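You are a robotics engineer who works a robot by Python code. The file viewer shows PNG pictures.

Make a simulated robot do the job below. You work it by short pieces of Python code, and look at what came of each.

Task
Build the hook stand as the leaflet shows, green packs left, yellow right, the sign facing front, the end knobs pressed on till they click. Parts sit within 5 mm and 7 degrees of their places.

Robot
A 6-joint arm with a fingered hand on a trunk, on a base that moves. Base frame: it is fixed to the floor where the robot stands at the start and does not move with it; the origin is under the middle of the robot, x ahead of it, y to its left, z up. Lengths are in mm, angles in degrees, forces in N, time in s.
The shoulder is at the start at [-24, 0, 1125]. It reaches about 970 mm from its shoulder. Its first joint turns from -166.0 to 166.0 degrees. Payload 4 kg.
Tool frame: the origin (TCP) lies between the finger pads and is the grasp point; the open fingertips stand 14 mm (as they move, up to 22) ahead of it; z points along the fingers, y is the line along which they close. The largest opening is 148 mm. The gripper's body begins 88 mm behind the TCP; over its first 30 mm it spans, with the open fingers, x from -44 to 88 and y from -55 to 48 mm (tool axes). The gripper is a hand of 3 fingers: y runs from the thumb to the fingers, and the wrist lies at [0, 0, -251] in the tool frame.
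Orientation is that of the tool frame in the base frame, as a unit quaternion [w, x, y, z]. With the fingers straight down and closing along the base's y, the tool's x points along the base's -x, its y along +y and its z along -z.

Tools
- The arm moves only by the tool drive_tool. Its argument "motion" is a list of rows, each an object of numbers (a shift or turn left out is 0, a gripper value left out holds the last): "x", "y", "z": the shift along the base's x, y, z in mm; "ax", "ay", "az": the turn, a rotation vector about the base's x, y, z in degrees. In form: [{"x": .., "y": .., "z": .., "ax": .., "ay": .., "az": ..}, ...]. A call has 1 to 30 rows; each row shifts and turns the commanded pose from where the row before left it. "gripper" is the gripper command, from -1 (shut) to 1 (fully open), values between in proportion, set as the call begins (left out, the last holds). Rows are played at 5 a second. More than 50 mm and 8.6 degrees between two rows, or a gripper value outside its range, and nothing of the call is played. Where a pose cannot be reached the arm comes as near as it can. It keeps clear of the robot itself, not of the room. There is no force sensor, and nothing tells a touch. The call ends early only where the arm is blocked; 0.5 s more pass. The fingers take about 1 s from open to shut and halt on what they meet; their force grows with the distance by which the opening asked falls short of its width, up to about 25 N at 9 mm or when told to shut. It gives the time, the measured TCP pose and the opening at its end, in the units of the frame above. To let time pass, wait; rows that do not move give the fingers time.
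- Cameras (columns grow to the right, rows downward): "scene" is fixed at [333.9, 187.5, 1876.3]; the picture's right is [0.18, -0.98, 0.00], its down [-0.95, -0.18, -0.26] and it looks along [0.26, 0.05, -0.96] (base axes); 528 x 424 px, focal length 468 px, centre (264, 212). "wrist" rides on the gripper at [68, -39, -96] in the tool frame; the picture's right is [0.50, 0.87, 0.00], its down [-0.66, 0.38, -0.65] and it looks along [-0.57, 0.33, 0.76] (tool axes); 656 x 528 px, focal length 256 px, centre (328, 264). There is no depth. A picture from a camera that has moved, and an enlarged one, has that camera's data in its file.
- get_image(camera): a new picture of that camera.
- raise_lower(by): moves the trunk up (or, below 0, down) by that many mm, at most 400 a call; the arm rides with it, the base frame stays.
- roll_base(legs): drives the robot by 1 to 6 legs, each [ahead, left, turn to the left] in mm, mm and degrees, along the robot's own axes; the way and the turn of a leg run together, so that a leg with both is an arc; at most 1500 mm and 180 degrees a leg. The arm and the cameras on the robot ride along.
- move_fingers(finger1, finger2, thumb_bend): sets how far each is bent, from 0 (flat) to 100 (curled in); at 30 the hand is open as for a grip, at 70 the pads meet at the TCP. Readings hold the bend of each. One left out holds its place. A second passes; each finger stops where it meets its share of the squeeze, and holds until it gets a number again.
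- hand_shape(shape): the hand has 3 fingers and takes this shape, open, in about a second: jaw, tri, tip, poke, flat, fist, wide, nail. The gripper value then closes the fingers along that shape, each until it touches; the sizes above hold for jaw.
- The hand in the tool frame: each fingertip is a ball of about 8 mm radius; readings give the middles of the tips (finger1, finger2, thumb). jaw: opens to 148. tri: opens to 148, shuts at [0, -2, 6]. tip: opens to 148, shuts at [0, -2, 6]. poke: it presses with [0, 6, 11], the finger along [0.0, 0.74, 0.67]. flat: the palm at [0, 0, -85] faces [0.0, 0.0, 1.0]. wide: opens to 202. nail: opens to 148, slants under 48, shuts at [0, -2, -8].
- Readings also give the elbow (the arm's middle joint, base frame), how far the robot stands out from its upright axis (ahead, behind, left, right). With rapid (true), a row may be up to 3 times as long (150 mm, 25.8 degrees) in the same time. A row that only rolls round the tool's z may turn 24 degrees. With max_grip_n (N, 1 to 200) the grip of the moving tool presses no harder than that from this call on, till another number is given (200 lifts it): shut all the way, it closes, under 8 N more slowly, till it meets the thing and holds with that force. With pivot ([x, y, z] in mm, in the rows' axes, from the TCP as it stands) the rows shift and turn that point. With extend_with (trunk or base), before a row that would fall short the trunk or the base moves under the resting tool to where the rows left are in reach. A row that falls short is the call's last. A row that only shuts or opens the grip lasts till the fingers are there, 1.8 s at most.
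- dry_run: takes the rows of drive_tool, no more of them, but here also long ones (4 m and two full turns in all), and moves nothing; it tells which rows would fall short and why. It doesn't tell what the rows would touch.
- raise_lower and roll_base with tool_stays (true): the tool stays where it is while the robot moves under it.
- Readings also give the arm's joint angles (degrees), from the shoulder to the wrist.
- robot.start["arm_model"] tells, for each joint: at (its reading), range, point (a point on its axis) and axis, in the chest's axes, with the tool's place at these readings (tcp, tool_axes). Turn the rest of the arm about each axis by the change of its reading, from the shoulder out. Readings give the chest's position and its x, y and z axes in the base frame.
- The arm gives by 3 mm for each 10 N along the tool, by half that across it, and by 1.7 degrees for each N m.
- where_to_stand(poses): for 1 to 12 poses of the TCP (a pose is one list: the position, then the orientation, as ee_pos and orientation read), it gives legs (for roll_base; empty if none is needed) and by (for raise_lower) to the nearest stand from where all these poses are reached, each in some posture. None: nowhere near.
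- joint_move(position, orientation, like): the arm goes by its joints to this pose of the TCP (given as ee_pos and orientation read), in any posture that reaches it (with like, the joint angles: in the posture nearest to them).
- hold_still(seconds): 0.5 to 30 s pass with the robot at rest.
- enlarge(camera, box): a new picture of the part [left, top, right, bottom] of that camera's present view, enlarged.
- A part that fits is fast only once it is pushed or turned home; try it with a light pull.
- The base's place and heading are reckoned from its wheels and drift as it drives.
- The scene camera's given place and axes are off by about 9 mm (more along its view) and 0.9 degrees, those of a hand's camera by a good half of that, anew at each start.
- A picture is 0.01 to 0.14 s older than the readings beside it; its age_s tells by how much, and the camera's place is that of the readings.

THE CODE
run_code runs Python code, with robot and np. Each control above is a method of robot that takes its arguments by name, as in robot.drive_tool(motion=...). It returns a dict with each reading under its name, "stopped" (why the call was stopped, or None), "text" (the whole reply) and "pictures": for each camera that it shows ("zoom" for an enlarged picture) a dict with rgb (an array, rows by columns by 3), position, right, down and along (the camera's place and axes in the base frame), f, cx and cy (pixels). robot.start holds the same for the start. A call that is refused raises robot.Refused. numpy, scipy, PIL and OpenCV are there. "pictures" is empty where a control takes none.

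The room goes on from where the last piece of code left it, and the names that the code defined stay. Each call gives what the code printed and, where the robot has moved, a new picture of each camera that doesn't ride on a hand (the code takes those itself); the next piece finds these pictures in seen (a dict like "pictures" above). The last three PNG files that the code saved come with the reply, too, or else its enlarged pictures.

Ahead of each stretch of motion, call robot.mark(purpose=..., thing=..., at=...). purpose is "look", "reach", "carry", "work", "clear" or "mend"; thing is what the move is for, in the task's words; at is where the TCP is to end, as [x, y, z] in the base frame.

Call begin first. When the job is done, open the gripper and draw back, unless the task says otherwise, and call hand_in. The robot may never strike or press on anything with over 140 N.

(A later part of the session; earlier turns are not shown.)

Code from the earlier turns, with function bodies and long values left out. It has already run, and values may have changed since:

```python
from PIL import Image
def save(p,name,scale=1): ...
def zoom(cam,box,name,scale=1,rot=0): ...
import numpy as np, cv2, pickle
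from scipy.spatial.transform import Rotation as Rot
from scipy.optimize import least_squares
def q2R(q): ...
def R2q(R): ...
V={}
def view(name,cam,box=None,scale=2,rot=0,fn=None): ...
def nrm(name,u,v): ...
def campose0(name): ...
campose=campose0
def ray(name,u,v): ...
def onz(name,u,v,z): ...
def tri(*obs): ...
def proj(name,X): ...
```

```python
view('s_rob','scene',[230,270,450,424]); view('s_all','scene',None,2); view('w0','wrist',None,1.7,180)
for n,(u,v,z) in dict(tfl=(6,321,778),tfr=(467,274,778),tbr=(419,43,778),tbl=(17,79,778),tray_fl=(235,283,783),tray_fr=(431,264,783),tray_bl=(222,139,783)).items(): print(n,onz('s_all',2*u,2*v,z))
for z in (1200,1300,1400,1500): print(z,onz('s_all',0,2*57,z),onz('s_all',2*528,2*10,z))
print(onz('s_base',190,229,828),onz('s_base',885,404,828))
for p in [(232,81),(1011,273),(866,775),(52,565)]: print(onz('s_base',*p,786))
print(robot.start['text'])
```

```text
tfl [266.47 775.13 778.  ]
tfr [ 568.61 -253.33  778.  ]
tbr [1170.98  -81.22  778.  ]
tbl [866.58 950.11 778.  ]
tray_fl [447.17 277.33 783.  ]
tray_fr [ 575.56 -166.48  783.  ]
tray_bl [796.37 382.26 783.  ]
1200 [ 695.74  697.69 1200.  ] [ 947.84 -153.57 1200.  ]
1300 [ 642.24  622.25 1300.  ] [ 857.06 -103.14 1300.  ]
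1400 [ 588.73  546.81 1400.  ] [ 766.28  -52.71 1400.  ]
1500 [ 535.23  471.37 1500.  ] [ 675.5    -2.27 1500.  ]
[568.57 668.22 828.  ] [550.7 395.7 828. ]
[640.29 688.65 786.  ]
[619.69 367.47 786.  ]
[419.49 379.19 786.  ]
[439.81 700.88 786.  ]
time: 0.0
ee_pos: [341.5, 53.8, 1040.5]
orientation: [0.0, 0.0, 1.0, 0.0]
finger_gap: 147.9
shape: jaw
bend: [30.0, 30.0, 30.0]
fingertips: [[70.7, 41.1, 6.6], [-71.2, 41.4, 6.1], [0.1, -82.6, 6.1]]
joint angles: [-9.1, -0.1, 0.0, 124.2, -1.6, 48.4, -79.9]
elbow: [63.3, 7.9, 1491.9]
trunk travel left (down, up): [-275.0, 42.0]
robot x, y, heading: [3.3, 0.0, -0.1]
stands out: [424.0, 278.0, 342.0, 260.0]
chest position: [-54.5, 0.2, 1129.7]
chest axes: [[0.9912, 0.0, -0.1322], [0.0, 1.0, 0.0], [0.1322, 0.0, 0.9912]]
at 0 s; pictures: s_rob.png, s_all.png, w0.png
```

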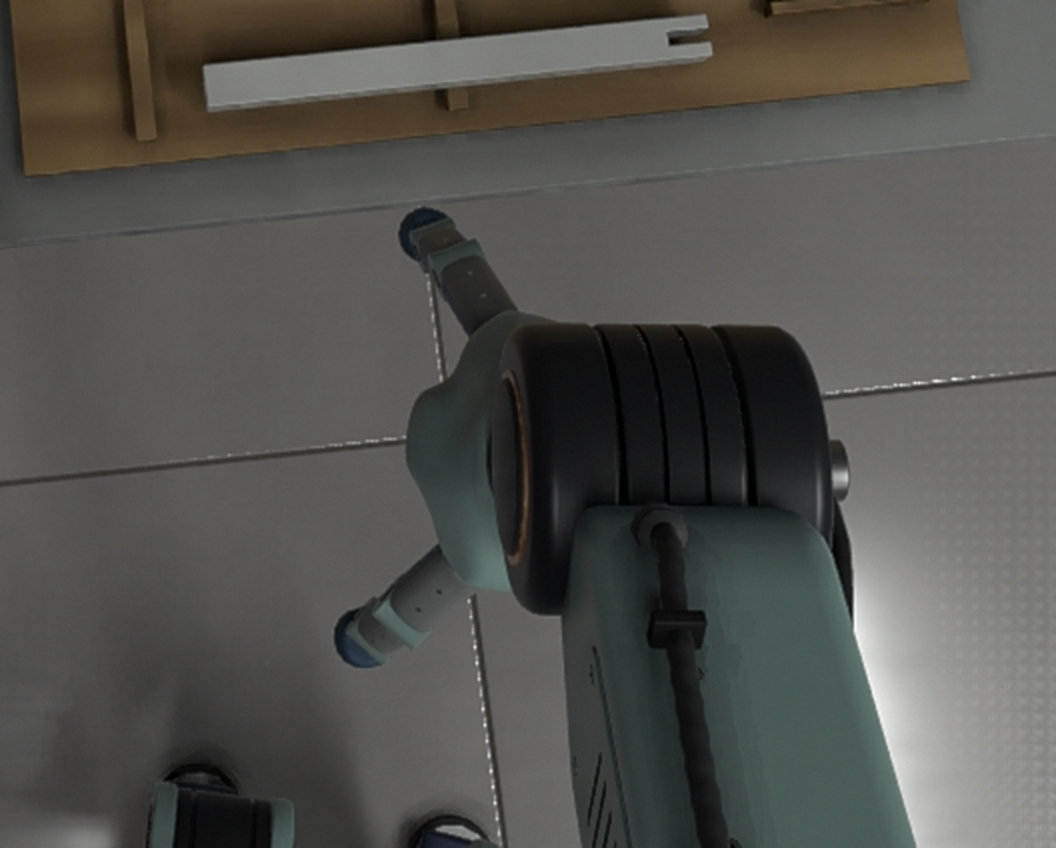

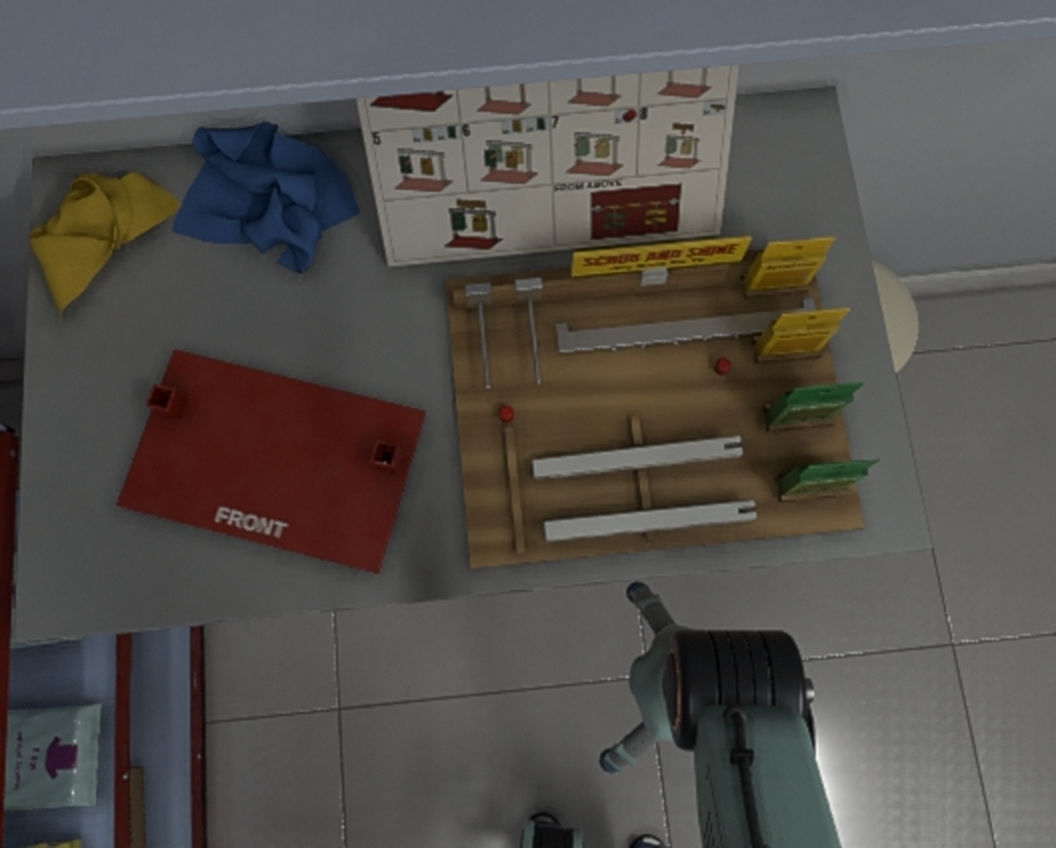

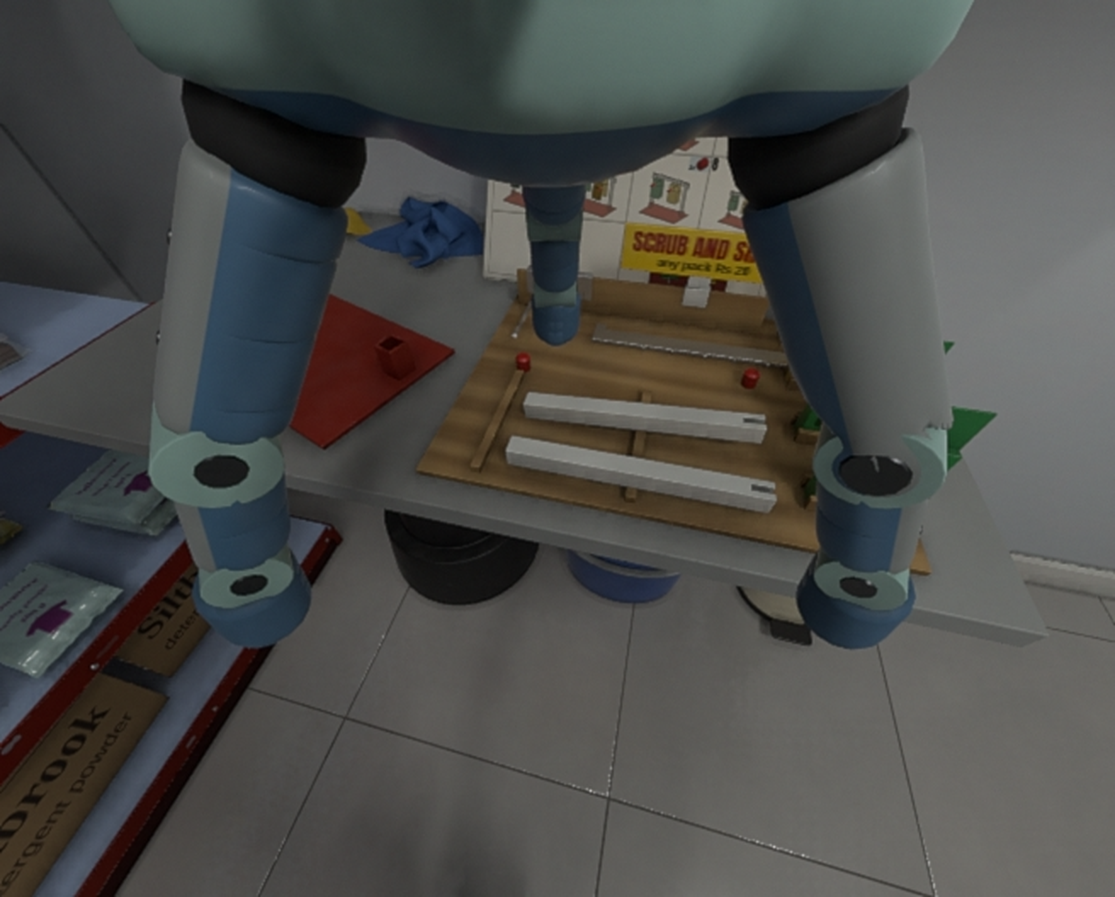

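```python
AM=robot.start['arm_model']
JI=[0,1,3,4,5,6]
AT=np.array(AM['at'])[JI]; RNG=np.array(AM['range'])[JI]; PT=np.array(AM['point'])[JI]; AX=np.array(AM['axis'])[JI]; AX/=np.linalg.norm(AX,axis=1)[:,None]
TCP0=np.array(AM['tcp']); TR0=Rot.from_matrix(np.array(AM['tool_axes']).T).as_matrix()
def rv(a,deg):
    a=np.asarray(a,float); return cv2.Rodrigues(a/np.linalg.norm(a)*np.radians(deg))[0]
Rz=lambda d: rv([0,0,1],d); Ry=lambda d: rv([0,1,0],d); Rx=lambda d: rv([1,0,0],d)
def fk(q,chest,full=False):
    R=np.eye(3); t=np.zeros(3); pts=[]
    for i in range(6):
        pts.append(R@PT[i]+t)
        Ri=rv(AX[i],q[i]-AT[i]); t=t+R@(PT[i]-Ri@PT[i]); R=R@Ri
    cp,cR=chest
    if full: return [cp+cR@p for p in pts]
    return cp+cR@(R@TCP0+t), cR@R@TR0
def ik(p,R,chest,q0,lim=True):
    def f(q):
        a,B=fk(q,chest); return np.r_[a-p,300*cv2.Rodrigues(B@R.T)[0].ravel()]
    if lim: s=least_squares(f,np.clip(q0,RNG[:,0]+.1,RNG[:,1]-.1),bounds=(RNG[:,0],RNG[:,1]),max_nfev=60)
    else: s=least_squares(f,q0,method='lm')
    return s.x,np.linalg.norm(s.fun)
C0=(np.array(robot.start['chest position']),np.array(robot.start['chest axes']).T)
print(fk(AT,C0))
def chest_at(x,y,h): return (np.array([x,y,0])+Rz(h)@(C0[0]-[3.3,0,0]),Rz(h)@C0[1])
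def ori(z,y):
    z=np.asarray(z,float); z=z/np.linalg.norm(z); y=np.asarray(y,float); y=y-z*(y@z); y/=np.linalg.norm(y); return np.array([np.cross(y,z),y,z]).T
T=Rz(16.2); P=Rz(-3.7); Z=np.array([0,0,1.])
Tx,Ty=T[:,0],T[:,1]; Px,Py=P[:,0],P[:,1]
print(onz('s_all',2*414,2*467/2,895))
pk=[onz('s_grn',714,530,895),onz('s_grn',645,168,895),onz('s_yel',672,431,895),onz('s_yel',608,95,895)]; print(np.array(pk))
key=dict(
 up2=([540,55,806],ori(-Z,-Tx)), up1=([610,82,810],ori(-Z,-Tx)),
 upL=([568,668,935],ori(Py,Px)), upLh=([568,668,1000],ori(Py,Px)),upR=([551,396,935],ori(Py,Px)),
 bar=([780,72,795],ori(-Z,Tx)), barP=([560,532,1020],ori(Px,-Z)),
 hook1=([765,330,835],ori(-Z,Tx)),hookL=([565,607,1030],ori(-Z,Px)),
 pkF=(pk[3],ori(-Z,Tx)),pkN=(pk[0],ori(-Z,Tx)),pkP=([420,540,1020],ori(-Z,Px)),
 knobL=([440,615,1005],ori(Px,Py)),knobR=([410,465,1005],ori(Px,Py)),
 sign=([825,120,900],ori(-Z,Tx)),signP=([560,532,1130],ori(-Z,Px)))
def allsol(p,R,ch):
    out=[]
    w=np.asarray(p)-251*R[:,2]; c=ch[1].T@(w-ch[0]); a=-np.degrees(np.arctan2(c[1],c[0]-30))
    for q5,q6 in [(0,45),(90,60),(-90,60),(0,-45),(90,-60),(-90,-60)]:
        q,e=ik(np.asarray(p,float),R,ch,np.array([a,30,80,q5,q6,0.]),False)
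        q=(q+180)%360-180
        if e<1 and not any(np.abs(q-o).max()<2 for o in out): out.append(q)
    return out
for st in [(150,200,16),(200,200,16)]:
    ch=chest_at(*st); print(st,'u',st[0]*Tx[0]+st[1]*Tx[1])
    for k,(p,R) in key.items():
        w=np.asarray(p)-251*R[:,2]; print('  ',k,round(np.linalg.norm(w-(ch[0]+ch[1]@[30,0,0]))),[np.round(s).astype(int).tolist() for s in allsol(p,R,ch)])
```

```text
(array([ 340.99,   54.7 , 1040.63]), array([[-1., -0.,  0.],
       [-0.,  1., -0.],
       [-0., -0., -1.]]))
[609.97 -88.31 895.  ]
[[ 618.17 -105.27  895.  ]
 [ 701.73  -81.09  895.  ]
 [ 786.03  -56.54  895.  ]
 [ 870.77  -32.02  895.  ]]
(150, 200, 16) u 199.8422740593873
   up2 444 [[34, 38, 116, 12, 20, 135], [34, 38, 116, -168, -20, -45], [-146, -49, -92, 8, -32, -40]]
   up1 504 [[29, 41, 104, 8, 28, 145], [29, 41, 104, -172, -28, -35], [-151, -53, -80, 6, -41, -33]]
   upL 521 [[-11, 56, 100, 120, 81, -77], [-11, 56, 100, -60, -81, 103]]
   upLh 500 [[-11, 47, 105, 119, 78, -73], [-11, 47, 105, -61, -78, 107]]
   upR 456 [[21, 54, 114, 89, 93, -85], [21, 54, 114, -91, -93, 95]]
   bar 673 [[26, 63, 56, 4, 54, -29]]
   barP 415 [[-45, 42, 122, -116, 90, -12], [-45, 42, 122, 64, -90, 168]]
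   hook1 658 [[4, 56, 62, 1, 54, -4]]
   hookL 626 [[-28, 34, 73, -4, 67, 49], [-28, 34, 73, 176, -67, -131]]
   pkF 781 []
   pkN 578 [[47, 42, 86, 8, 47, -53], [47, 42, 86, -172, -47, 127]]
   pkP 480 [[-35, 14, 109, -6, 50, 58], [-35, 14, 109, 174, -50, -122], [-35, 106, -85, 171, -152, -134]]
   knobL 460 [[-64, 48, 113, -98, 95, 74], [-64, 48, 113, 82, -95, -106], [-64, 144, -89, 88, -81, 148]]
   knobR 315 [[-64, 44, 141, -95, 98, 97], [-64, 44, 141, 85, -98, -83]]
   sign 706 [[22, 63, 38, 3, 72, -23]]
   signP 609 [[-23, 21, 78, -3, 74, 44], [-23, 21, 78, 177, -74, -136]]
(200, 200, 16) u 247.85695834323445
   up2 398 [[36, 35, 126, 18, 14, 126], [36, 35, 125, -162, -14, -54], [-144, -46, -101, 10, -26, -45]]
   up1 455 [[30, 38, 114, 10, 22, 141], [30, 38, 114, -170, -22, -39], [-150, -49, -90, 7, -34, -35]]
   upL 480 [[-14, 54, 109, 123, 83, -83], [-14, 54, 109, -57, -83, 97]]
   upLh 458 [[-14, 45, 114, 123, 81, -79], [-14, 45, 114, -57, -81, 101]]
   upR 412 [[22, 53, 123, 88, 93, -93], [22, 53, 123, -92, -93, 87]]
   bar 624 [[27, 56, 73, 5, 45, -30], [27, 56, 73, -175, -45, 150]]
   barP 395 [[-52, 42, 126, -110, 93, -9], [-52, 42, 126, 70, -93, 171]]
   hook1 609 [[3, 49, 78, 1, 46, -3]]
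   hookL 591 [[-32, 29, 83, -5, 62, 54], [-32, 29, 83, 175, -62, -126]]
   pkF 733 []
   pkN 536 [[50, 37, 97, 9, 42, -57], [50, 37, 97, -171, -42, 123]]
   pkP 450 [[-41, 11, 115, -7, 48, 64], [-41, 11, 115, 173, -48, -116], [-41, 108, -91, 168, -157, -131]]
   knobL 455 [[-70, 49, 114, -92, 97, 75], [-70, 49, 114, 88, -97, -104]]
   knobR 313 [[-74, 45, 141, -86, 97, 99], [-74, 45, 141, 94, -97, -81], [106, -176, 141, -97, -86, 128]]
   sign 657 [[23, 51, 62, 3, 60, -24]]
   signP 575 [[-27, 15, 87, -4, 71, 48], [-27, 15, 87, 176, -71, -132]]
at 0 s; pictures: none, as the robot has not moved
```

```python
S=dict(robot.start)
def upd(r):
    global S
    if 'ee_pos' in r: S={k:v for k,v in r.items() if k!='pictures'}
    return r
def cur(): return np.array(S['ee_pos'],float),q2R(S['orientation'])
def rvec(R): return np.degrees(Rot.from_matrix(R).as_rotvec())
def row(p0,R0,p1,R1):
    d=np.asarray(p1,float)-p0; a=rvec(R1@R0.T)
    return dict(x=float(d[0]),y=float(d[1]),z=float(d[2]),ax=float(a[0]),ay=float(a[1]),az=float(a[2]))
def rel(st,p,R):
    A=Rz(-st[2]); return A@(np.asarray(p,float)-[st[0],st[1],0])+[3.3,0,0],A@R
def jpath(q0,q1,ch,n):
    return [fk(q0+(q1-q0)*t,ch) for t in np.linspace(0,1,n+1)[1:]]
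def rows_of(poses,p0=None,R0=None):
    if p0 is None: p0,R0=cur()
    out=[]
    for p,R in poses: out.append(row(p0,R0,p,R)); p0,R0=np.asarray(p,float),R
    return out
st=(200,200,16); ch=chest_at(*st)
for k,i in [('knobR',0),('knobL',0),('barP',1),('barP',0),('upR',1),('upL',1),('upR',0),('up2',0)]:
    q=allsol(*key[k],ch)[i]
    ps=jpath(AT,q,C0,20)
    r=robot.dry_run(motion=rows_of(ps)); print(k,q.round(),r['text'],'\n')
```

```text
knobR [-74.  45. 141. -86.  97.  99.] every row is in reach
fingertips at the last pose, as now bent (base frame): [[297.0, 234.0, 934.0], [297.0, 234.0, 1076.0], [256.0, 118.0, 1005.0]] 

knobL [-70.  49. 114. -92.  97.  75.] every row is in reach
fingertips at the last pose, as now bent (base frame): [[368.0, 370.0, 934.0], [368.0, 370.0, 1076.0], [326.0, 254.0, 1005.0]] 

barP [-52.  42. 126.  70. -93. 171.] every row is in reach
fingertips at the last pose, as now bent (base frame): [[422.0, 152.0, 979.0], [470.0, 285.0, 979.0], [446.0, 218.0, 1102.0]] 

barP [ -52.   42.  126. -110.   93.   -9.] every row is in reach
fingertips at the last pose, as now bent (base frame): [[422.0, 152.0, 979.0], [470.0, 285.0, 979.0], [446.0, 218.0, 1102.0]] 

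upR [ 22.  53. 123. -92. -93.  87.] every row is in reach
fingertips at the last pose, as now bent (base frame): [[435.0, 84.0, 1006.0], [435.0, 84.0, 864.0], [319.0, 126.0, 935.0]] 

upL [-14.  54. 109. -57. -83.  97.] every row is in reach
fingertips at the last pose, as now bent (base frame): [[527.0, 341.0, 1006.0], [527.0, 341.0, 864.0], [411.0, 383.0, 935.0]] 

upR [ 22.  53. 123.  88.  93. -93.] every row is in reach
fingertips at the last pose, as now bent (base frame): [[435.0, 84.0, 1006.0], [435.0, 84.0, 864.0], [319.0, 126.0, 935.0]] 

up2 [ 36.  35. 126.  18.  14. 126.] every row is in reach
fingertips at the last pose, as now bent (base frame): [[249.0, -304.0, 800.0], [249.0, -162.0, 800.0], [372.0, -232.0, 800.0]]
at 0 s; pictures: scene
```

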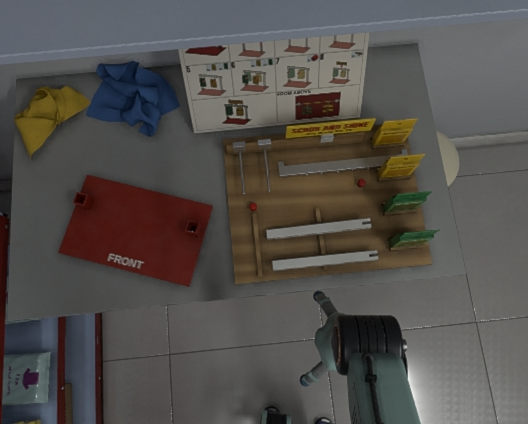

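```python
import time
M={}
def mosaic(name,cam='wrist',n=4,region=None):
    r=robot.get_image(camera=cam); p=r['pictures'][cam]; H,W=p['rgb'].shape[:2]
    big=np.array(Image.fromarray(p['rgb'].astype(np.uint8)).resize((W*n,H*n),Image.BICUBIC))
    w,h=W//n,H//n
    for j in range(n):
        for i in range(n):
            if region is not None and (i*w>=region[2] or (i+1)*w<=region[0] or j*h>=region[3] or (j+1)*h<=region[1]): continue
            z=robot.enlarge(camera=cam,box=[i*w,j*h,(i+1)*w,(j+1)*h])['pictures']['zoom']
            assert abs(z['cx']-(p['cx']*n-i*W))<0.3 and abs(z['cy']-(p['cy']*n-j*H))<0.3,(z['cx'],z['cy'])
            big[j*H:(j+1)*H,i*W:(i+1)*W]=z['rgb']
    M[name]=dict(cam=cam,img=big,f=z['f'],cx=p['cx']*n,cy=p['cy']*n,pos=np.array(p['position'],float),R=np.array([p['right'],p['down'],p['along']],float).T,S=dict(S),n=n)
    return M[name]
t=time.time(); m=mosaic('S0','scene'); m=mosaic('W0'); print(time.time()-t,m['f'],M['S0']['f'])
# arc leg: displacement in robot axes for a constant twist
th=np.radians(16); A=np.array([[np.sin(th),-(1-np.cos(th))],[1-np.cos(th),np.sin(th)]])/th
leg=np.linalg.solve(A,[195-3.3,200]); print(leg)
robot.mark(purpose='reach',thing='upright',at=[505,345,1040])
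r=upd(robot.roll_base(legs=[[float(leg[0]),float(leg[1]),16]])); print(r['text'])
```

```text
17.9522385597229 1026.0 1872.2
[218.38 171.93]
time: 2.4
ee_pos: [505.0, 348.8, 1039.9]
orientation: [0.0, -0.142, 0.99, 0.0]
finger_gap: 147.9
shape: jaw
bend: [30.0, 30.0, 30.0]
fingertips: [[70.7, 41.1, 6.6], [-71.2, 41.4, 6.1], [0.1, -82.6, 6.1]]
joint angles: [-9.1, -0.1, 0.0, 124.2, -1.6, 48.4, -79.9]
elbow: [249.7, 224.2, 1489.8]
trunk travel left (down, up): [-275.0, 42.0]
robot x, y, heading: [196.8, 199.0, 16.5]
stands out: [424.0, 278.0, 343.0, 260.0]
chest position: [141.4, 186.4, 1130.4]
chest axes: [[0.9513, 0.2784, -0.1326], [-0.2809, 0.9597, -0.0004], [0.1272, 0.0376, 0.9912]]
at 2 s; pictures: scene, 070_zoom.png, 071_zoom.png, 072_zoom.png
```

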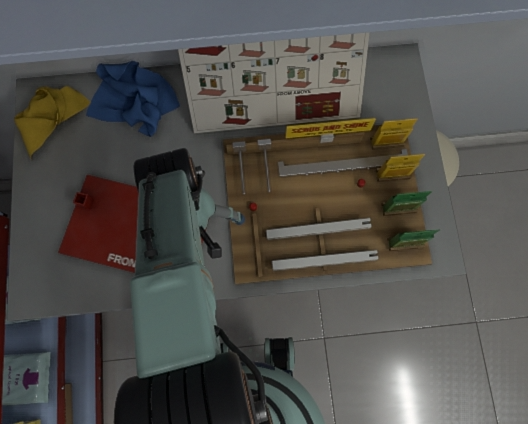

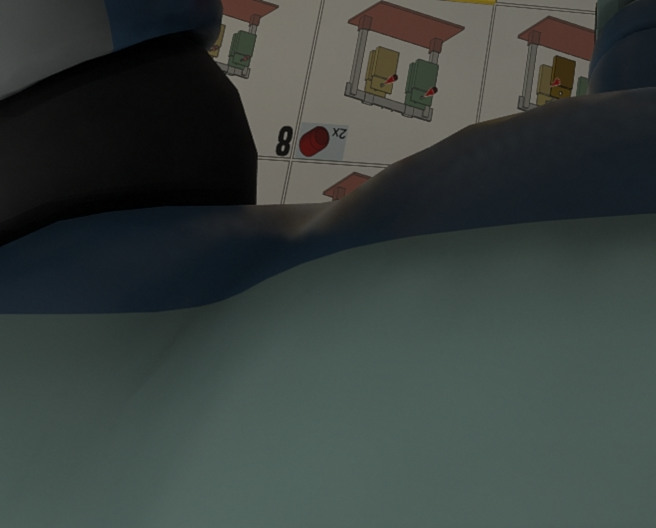

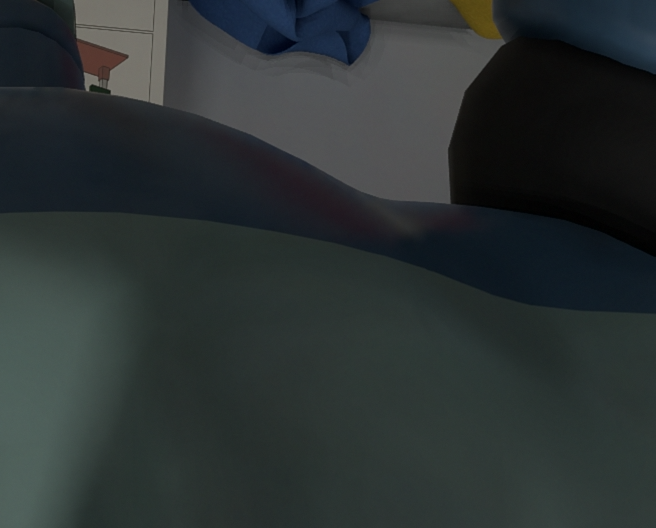

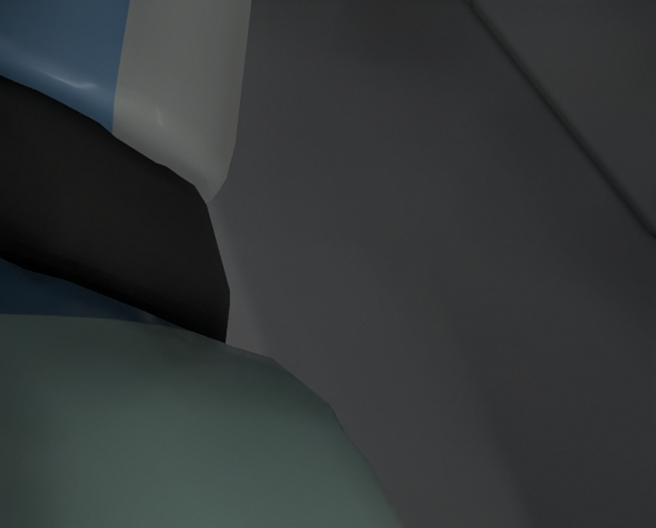

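```python
print(S['orientation'],S['ee_pos'])
m=mosaic('W1')
CR={}
def crop(name,box=None,out='a',size=1100,rot=None,gam=0.7,pts=None,lines=None):
    m=M[name]; img=m['img']; H,W=img.shape[:2]
    if box is None: box=[0,0,W,H]
    if rot is None: rot=180 if m['cam']=='wrist' else 0
    cx,cy=(box[0]+box[2])/2,(box[1]+box[3])/2; bw,bh=box[2]-box[0],box[3]-box[1]
    s=size/max(bw,bh); ow,oh=int(bw*s),int(bh*s)
    c,sn=np.cos(np.radians(rot)),np.sin(np.radians(rot))
    L=np.array([[c,-sn],[sn,c]])/s; t=np.array([cx,cy])-L@[ow/2,oh/2]   # crop->mosaic (continuous)
    A=np.c_[L,t+L@[.5,.5]-.5]
    src=img if s>0.7 else cv2.GaussianBlur(img,(0,0),0.4/s)
    o=cv2.warpAffine(src,A,(ow,oh),flags=cv2.INTER_CUBIC|cv2.WARP_INVERSE_MAP)
    o=(255*(o/255.)**gam).astype(np.uint8).copy()
    CR[out]=(name,L,t); Li=np.linalg.inv(L)
    if pts is not None:
        for X in pts:
            u=Li@(mproj(name,X)-t)-.5
            if np.abs(u).max()<5000: cv2.circle(o,(int(u[0]*16),int(u[1]*16)),40,(0,255,0),1,cv2.LINE_AA,4)
    if lines is not None:
        for a,b in lines:
            u=Li@(mproj(name,a)-t)-.5; v=Li@(mproj(name,b)-t)-.5
            if max(np.abs(u).max(),np.abs(v).max())<20000: cv2.line(o,(int(u[0]*16),int(u[1]*16)),(int(v[0]*16),int(v[1]*16)),(0,255,0),1,cv2.LINE_AA,4)
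    Image.fromarray(o).save(out+'.png'); return o
def px(out,u,v):
    name,L,t=CR[out]; q=L@[u,v]+t; return (name,float(q[0]),float(q[1]))
CAL=dict(w=np.zeros(6),s=np.zeros(6),w0=np.zeros(3))
def orth(R):
    u,_,v=np.linalg.svd(R); return u@v
def mpose(name,cal=None):
    cal=cal or CAL; m=M[name]; R=orth(m['R']); p=m['pos']; c=cal['w'] if m['cam']=='wrist' else cal['s']
    p=p+R@c[:3]; R=R@cv2.Rodrigues(np.radians(c[3:]))[0]
    if name=='W0':
        A=Rz(cal['w0'][2]); p=A@p+[cal['w0'][0],cal['w0'][1],0]; R=A@R
    if name in cal:
        d=cal[name]; p=p+d[:3]; R=cv2.Rodrigues(np.radians(d[3:]))[0]@R
    return p,R
def mproj(name,X,cal=None):
    m=M[name]; p,R=mpose(name,cal); c=(np.asarray(X,float)-p)@R
    return np.stack([m['cx']+m['f']*c[...,0]/c[...,2],m['cy']+m['f']*c[...,1]/c[...,2]],-1)
def mray(name,u,v):
    m=M[name]; p,R=mpose(name); d=R@[(u-m['cx'])/m['f'],(v-m['cy'])/m['f'],1]; return p,d/np.linalg.norm(d)
def mz(o,z):
    p,d=mray(*o); return p+d*(z-p[2])/d[2]
def mpl(o,X0,n):
    p,d=mray(*o); return p+d*((np.asarray(X0)-p)@n)/(d@n)
def mtri(*obs):
    A=np.zeros((3,3));b=np.zeros(3);rs=[]
    for o in obs:
        p,d=mray(*o); Q=np.eye(3)-np.outer(d,d); A+=Q;b+=Q@p; rs.append((p,Q))
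    X=np.linalg.solve(A,b); return X,[round(float(np.linalg.norm(Q@(X-p))),2) for p,Q in rs]
def look(name,X,half,out,size=1000,up=None,**kw):
    # crop of +-half mm about the point X, turned so that `up` points up
    m=M[name]; p,R=mpose(name); X=np.asarray(X,float); c=(X-p)@R; u=mproj(name,X); h=half*m['f']/c[2]
    if up is not None:
        d=mproj(name,X+np.asarray(up,float))-u; kw['rot']=np.degrees(np.arctan2(d[0],-d[1]))
    return crop(name,[u[0]-h,u[1]-h,u[0]+h,u[1]+h],out,size,**kw)
crop('W1',None,'a',1300);
```

```text
[0.0, -0.142, 0.99, 0.0] [505.0, 348.8, 1039.9]
at 2 s; pictures: a.png
```

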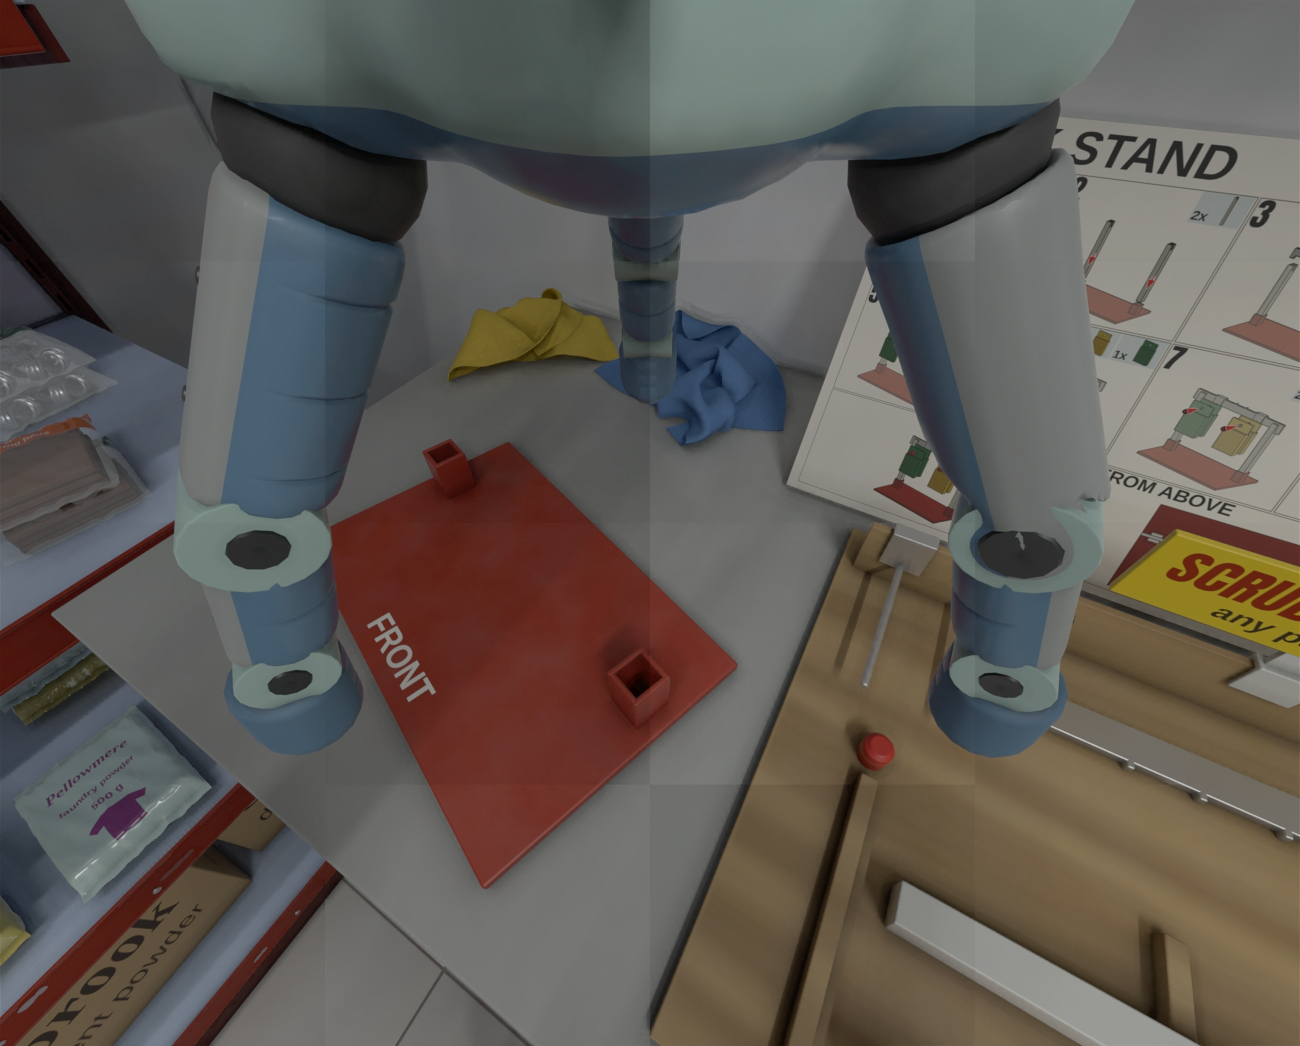

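```python
from scipy.spatial.transform import Slerp
from scipy.interpolate import CubicSpline
def chest(): return (np.array(S['chest position'],float),orth(np.array(S['chest axes'],float).T))
def qnow(): return np.array(S['joint angles'],float)[JI]
def interp(way,mm=42,deg=8.0,p0=None,R0=None):
    if p0 is None: p0,R0=cur()
    out=[]
    for p,R in way:
        p=np.asarray(p,float); a=rvec(R@R0.T); n=max(1,int(np.ceil(max(np.linalg.norm(p-p0)/mm,np.linalg.norm(a)/deg))))
        for t in np.linspace(0,1,n+1)[1:]:
            out.append((p0+(p-p0)*t,Rot.from_rotvec(np.radians(a*t)).as_matrix()@R0))
        p0,R0=p,R
    return out
def brief():
    p,R=cur(); print('t',S['time'],'p',p,'z',R[:,2].round(3).tolist(),'y',R[:,1].round(3).tolist(),'gap',S['finger_gap'],'q',qnow(),'stop',S['stopped'])
def play(rows,**kw):
    for i in range(0,len(rows),30):
        r=upd(robot.drive_tool(motion=rows[i:i+30],**kw))
        if r['stopped']: print('STOPPED',r['text']); break
    brief(); return r
def go(way,mm=42,deg=8.0,**kw): return play(rows_of(interp(way,mm,deg)),**kw)
def tips():
    p,R=cur(); return p+np.array(S['fingertips'])@R.T
Rup=ori(-Z,-Tx)
robot.mark(purpose='reach',thing='upright',at=[545,45,806])
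R0=cur()[1]
go([([535,240,1010],Rz(-70)@R0)])
mosaic('W2'); crop('W2',None,'a',1300);
```

```text
t 4.7 p [ 535.2  238.9 1009.7] z [-0.004, -0.003, -1.0] y [0.806, 0.591, -0.004] gap 147.9 q [  9.7   2.8 126.5   1.8  43.3 -30.8] stop None
at 5 s; pictures: scene, a.png
```

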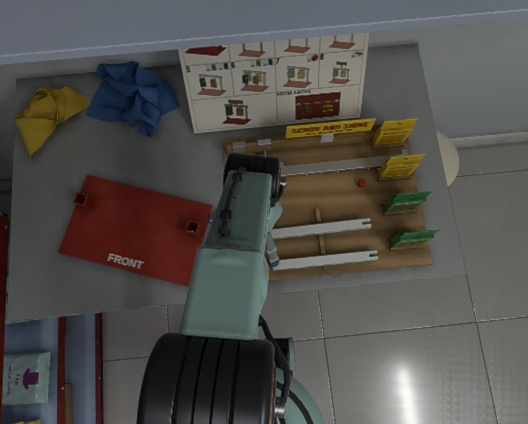

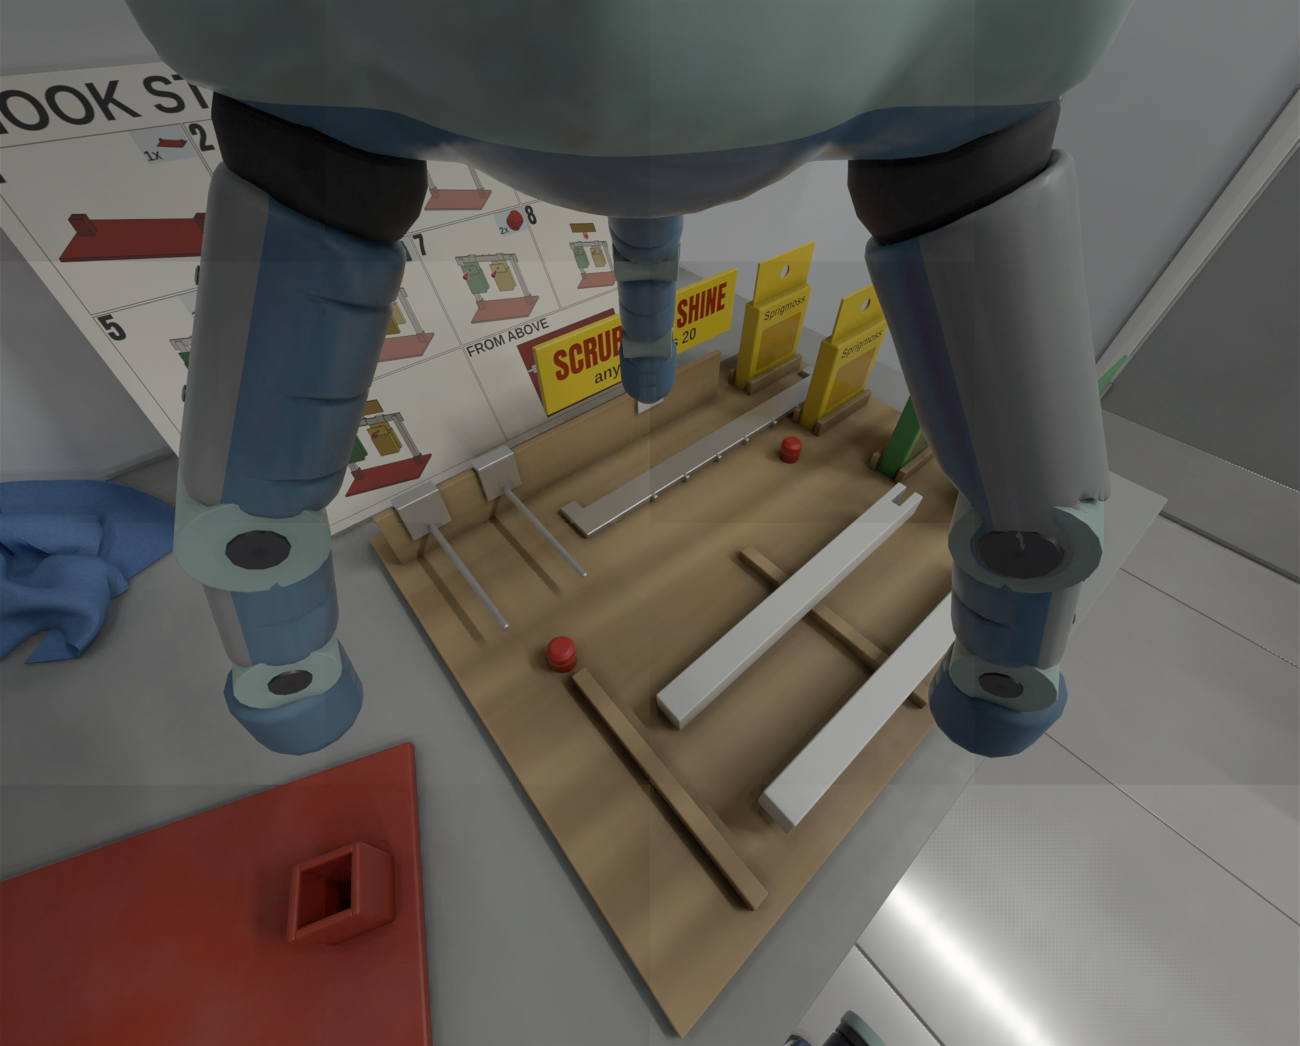

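```python
go([([545,130,960],Rz(-135)@R0)])
mosaic('W3'); crop('W3',None,'a',1300);
```

```text
t 6.8 p [543.6 129.4 960.9] z [0.001, 0.003, -1.0] y [0.878, -0.478, -0.001] gap 147.9 q [ 26.9  10.6 127.1   6.1  35.6  13.2] stop None
at 7 s; pictures: scene, a.png
```

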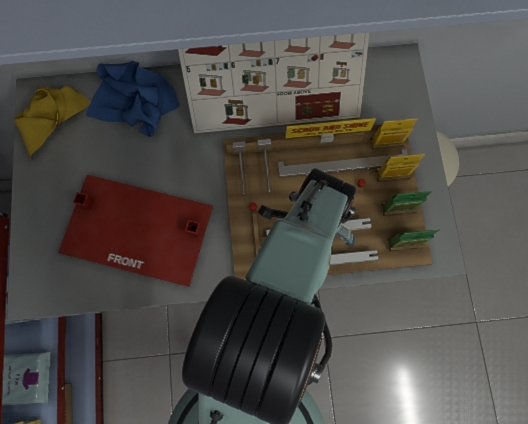

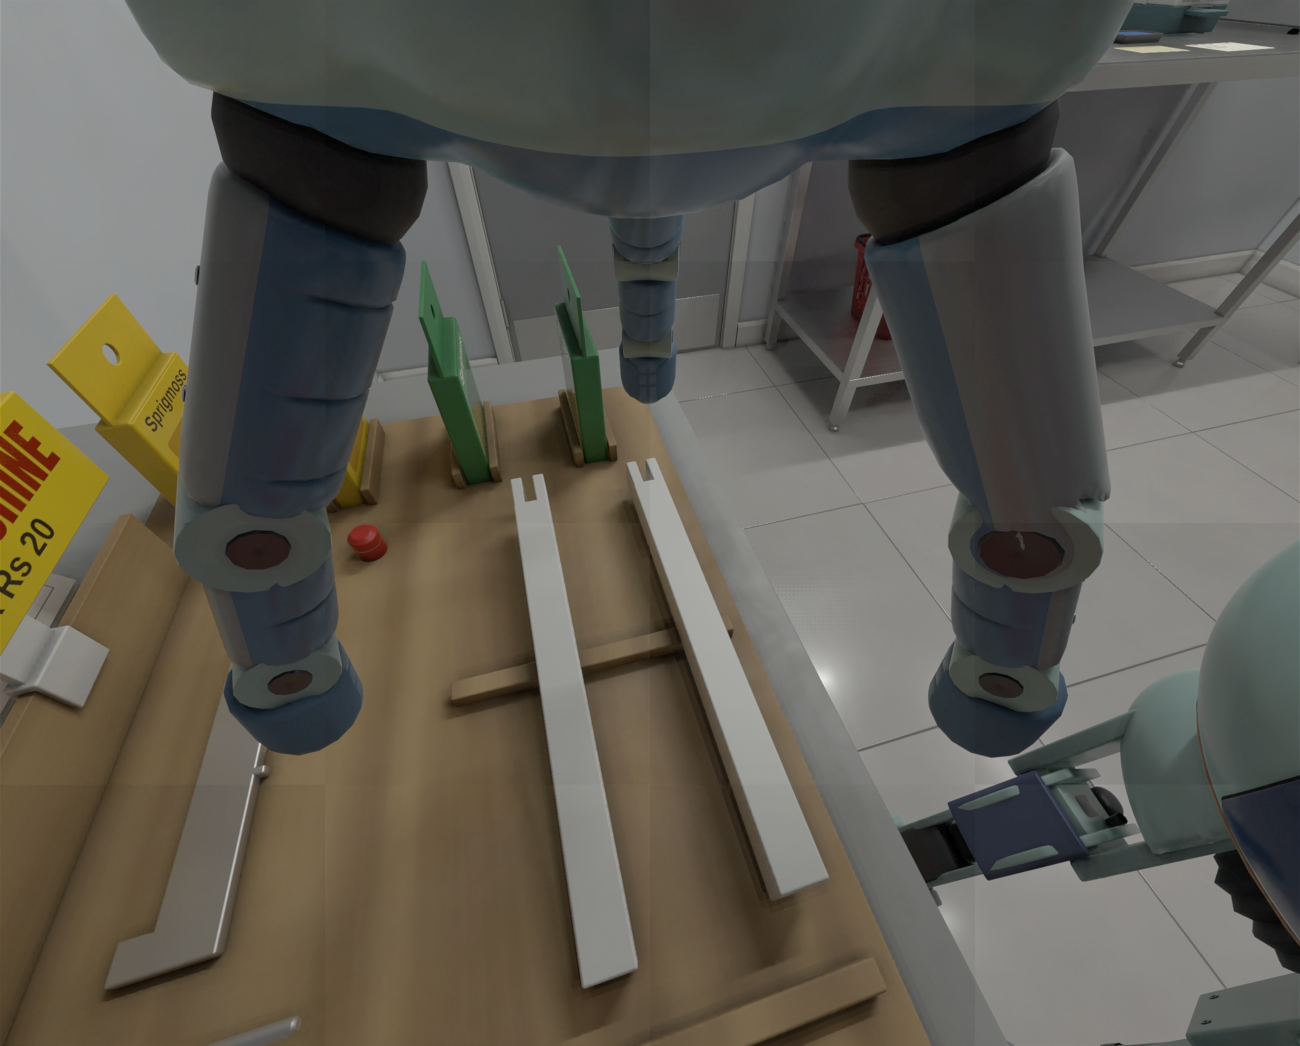

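```python
SH={}
def sheet(items,out='a',cols=4,tile=320,half=14,gam=0.7,mark=False):
    # items: (key, view, X[, half])
    rows=(len(items)+cols-1)//cols; img=np.zeros((rows*tile,cols*tile,3),np.uint8); SH[out]=[]
    for i,it in enumerate(items):
        k,name,X=it[:3]; h=it[3] if len(it)>3 else half
        o=look(name,X,h,'_t',tile,gam=gam,pts=[X] if mark else None); o=cv2.resize(o,(tile,tile)) if o.shape[:2]!=(tile,tile) else o
        cv2.putText(o,f'{i} {k} {name}',(4,14),cv2.FONT_HERSHEY_SIMPLEX,0.45,(0,255,255),1,cv2.LINE_AA)
        x0,y0=(i%cols)*tile,(i//cols)*tile; img[y0:y0+tile,x0:x0+tile]=o; img[y0,x0:x0+tile]=0; img[y0:y0+tile,x0]=0
        SH[out].append((k,name,CR['_t'],x0,y0))
    import os; os.remove('_t.png')
    Image.fromarray(img).save(out+'.png')
OBS={}
def pick(out,d):
    for i,(u,v) in d.items():
        k,name,(_,L,t),x0,y0=SH[out][i]; assert 0<=u-x0<=420 and 0<=v-y0<=420,(i,u,v)
        q=L@[u-x0,v-y0]+t; OBS.setdefault(k,{})[name]=q
def ptri(k,names=None): return mtri(*[(n,*q) for n,q in OBS[k].items() if names is None or n in names])
# coarse picks from the overview pictures (1300 px wide, turned 180)
def ov(name,u,v): s=2624/1300; return (name,2624-u*s,2112-v*s)
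PX={}
PX['u1fl']=mtri(ov('W1',902,881),ov('W2',656,693),ov('W3',585,987))[0]
PX['u1nl']=mtri(ov('W1',893,922),ov('W2',679,724),ov('W3',637,968))[0]
PX['u1fr']=mtri(ov('W2',899,483),ov('W3',511,480))[0]
PX['u1nr']=mtri(ov('W2',922,496),ov('W3',543,475))[0]
PX['u2fl']=mtri(ov('W2',762,793),ov('W3',781,893))[0]
PX['u2nl']=mtri(ov('W2',790,828),ov('W3',828,877))[0]
for k in PX: print(k,PX[k])
sheet([(k,n,PX[k]) for k in ['u1fl','u1nl','u1fr','u1nr'] for n in ['S0','W0','W2','W3']],'a',half=22)
sheet([(k,n,PX[k]) for k in ['u2fl','u2nl'] for n in ['S0','W0','W2','W3']]+[(k,'W1',PX[k]) for k in ['u1fl','u1nl']],'b',half=22)
```

```text
u1fl [567.74 219.48 816.01]
u1nl [549.35 213.79 811.48]
u1fr [624.67   6.69 855.71]
u1nr [606.17   5.64 859.5 ]
u2fl [496.78 191.36 831.73]
u2nl [478.71 186.43 830.26]
at 7 s; pictures: a.png, b.png
```

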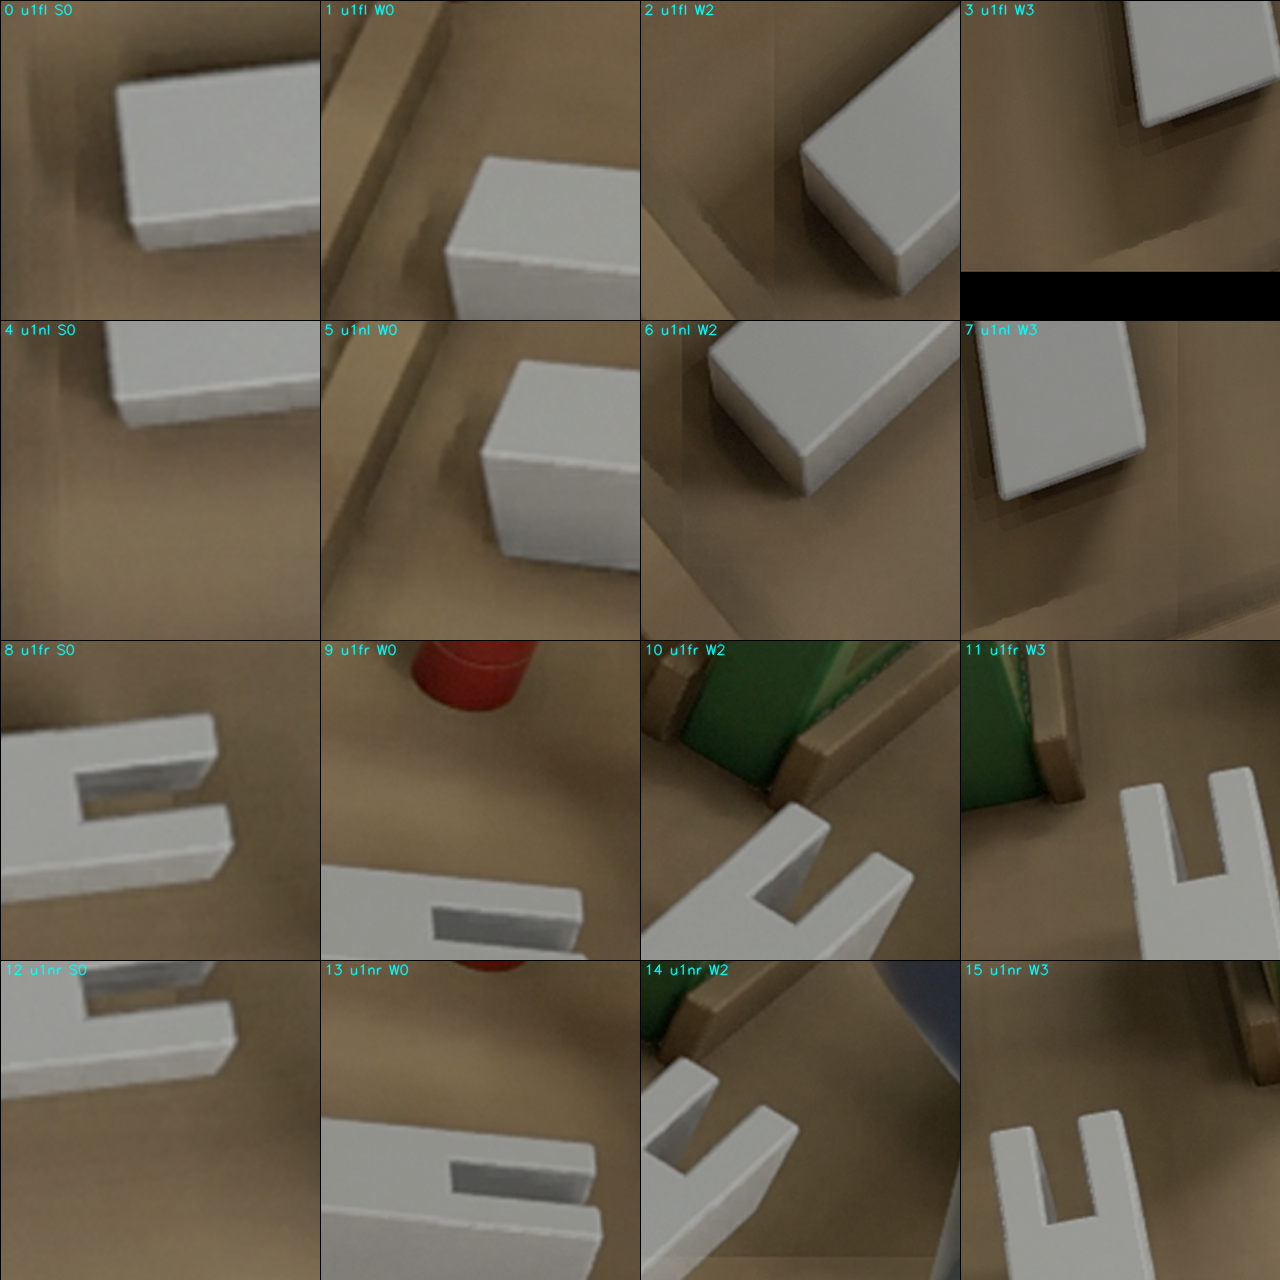

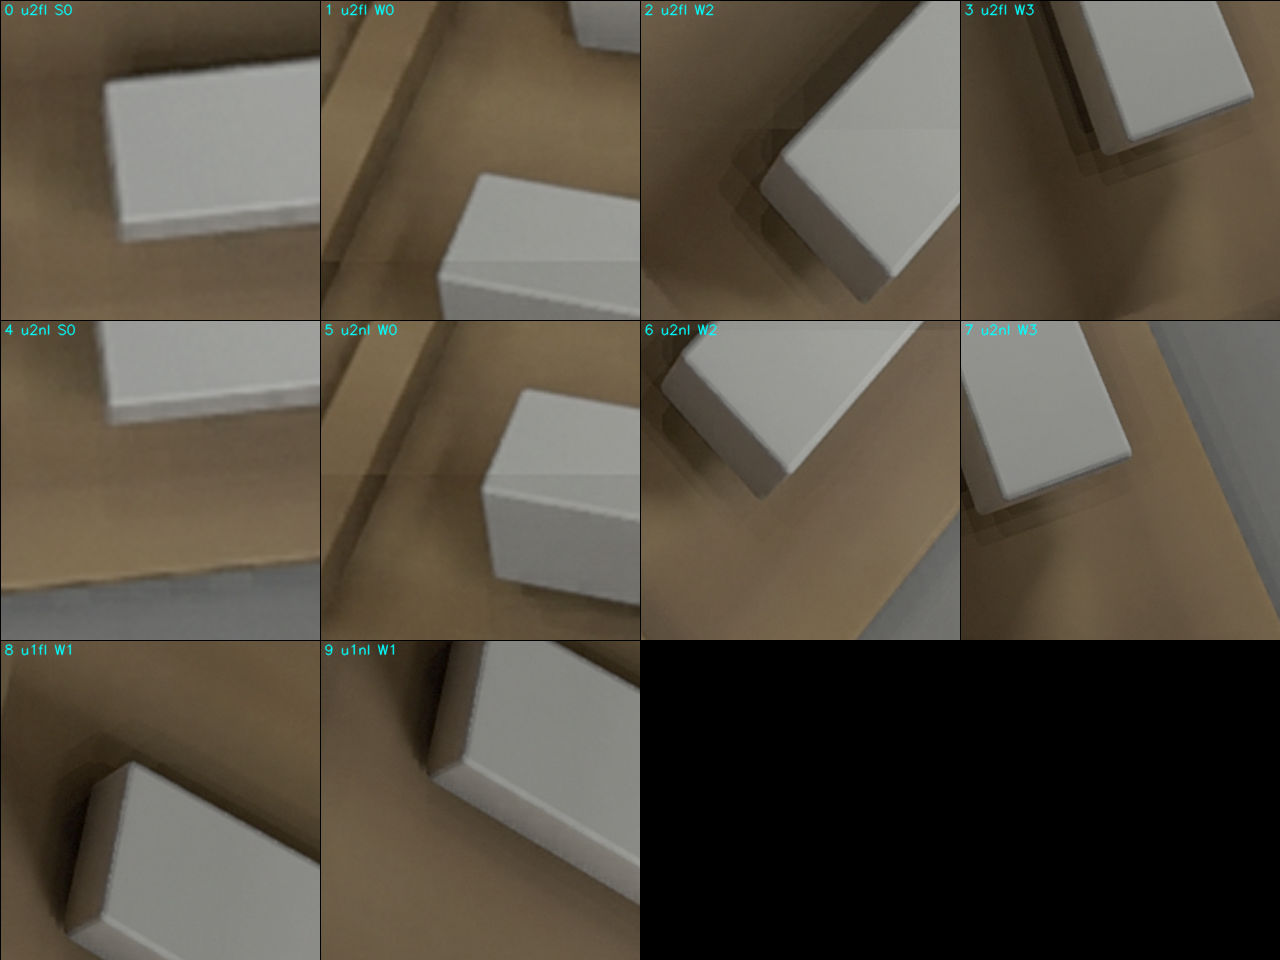

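```python
def pk_(out,key,*uvs,tile=320,cols=4):
    for (u,v) in uvs:
        for k,name,(_,L,t),x0,y0 in SH[out]:
            if x0<=u<x0+tile and y0<=v<y0+tile: OBS.setdefault(key,{})[name]=L@[u-x0,v-y0]+t; break
        else: raise Exception((u,v))
pk_('a','u1fl',(117,87),(487,157),(802,149),(1146,126))
pk_('a','u1nl',(114,400),(482,452),(803,457),(1144,444))
pk_('a','u1fr',(211,714),(581,890),(792,801),(1120,790))
pk_('a','u1nr',(233,845),(601,1238),(913,877),(1250,767))
pk_('a','u1s1',(76,773),(432,906),(751,897),(1178,883))
pk_('a','u1s2',(83,821),(452,1192),(797,925),(1228,873))
pk_('b','u2fl',(105,84),(482,173),(784,155),(1132,140))
pk_('b','u2nl',(107,407),(483,487),(789,473),(1131,454))
pk_('b','u1fl',(134,762)); pk_('b','u1nl',(464,760))
PX['pbr']=mtri(ov('W1',738,664),ov('W2',412,744))[0]
PX['pfr']=np.array([419,380,790.]);PX['pbl']=np.array([640,688,790.])
PX['sR']=mtri(ov('W1',640,678),ov('W2',322,895))[0]
PX['sL']=np.array([566,665,835.])
PX['k1']=mtri(ov('W1',877,747),ov('W2',561,648))[0]
PX['k2']=mtri(ov('W3',364,537),ov('W2',792,445))[0]
PX['r1']=mtri(ov('W1',866,683),ov('W2',507,625))[0]
PX['r2']=mtri(ov('W3',297,1023),ov('W2',585,574))[0]
print(PX)
sheet([('sR',n,PX['sR']) for n in ['S0','W0','W1','W2']]+[('pbr',n,PX['pbr']) for n in ['S0','W0','W1','W2']]+[('k1',n,PX['k1']) for n in ['S0','W0','W1','W2']]+[('r1',n,PX['r1']) for n in ['S0','W0','W1','W2']],'a',half=26,gam=0.55)
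sheet([('k2',n,PX['k2'],40) for n in ['S0','W0','W2','W3']]+[('r2',n,PX['r2']) for n in ['S0','W2','W3']]+[('pfr',n,PX['pfr']) for n in ['S0','W0','W1']]+[('sL',n,PX['sL']) for n in ['S0','W1']]+[('pbl',n,PX['pbl']) for n in ['S0','W1']],'b',half=30,gam=0.55)
```

```text
{'u1fl': array([567.74, 219.48, 816.01]), 'u1nl': array([549.35, 213.79, 811.48]), 'u1fr': array([624.67,   6.69, 855.71]), 'u1nr': array([606.17,   5.64, 859.5 ]), 'u2fl': array([496.78, 191.36, 831.73]), 'u2nl': array([478.71, 186.43, 830.26]), 'pbr': array([652.44, 384.59, 700.63]), 'pfr': array([419., 380., 790.]), 'pbl': array([640., 688., 790.]), 'sR': array([545.12, 397.38, 818.06]), 'sL': array([566., 665., 835.]), 'k1': array([697.46, 256.17, 669.61]), 'k2': array([708.03,  32.48, 833.62]), 'r1': array([719.  , 293.98, 706.26]), 'r2': array([658.59, 228.11, 824.92])}
at 7 s; pictures: a.png, b.png
```

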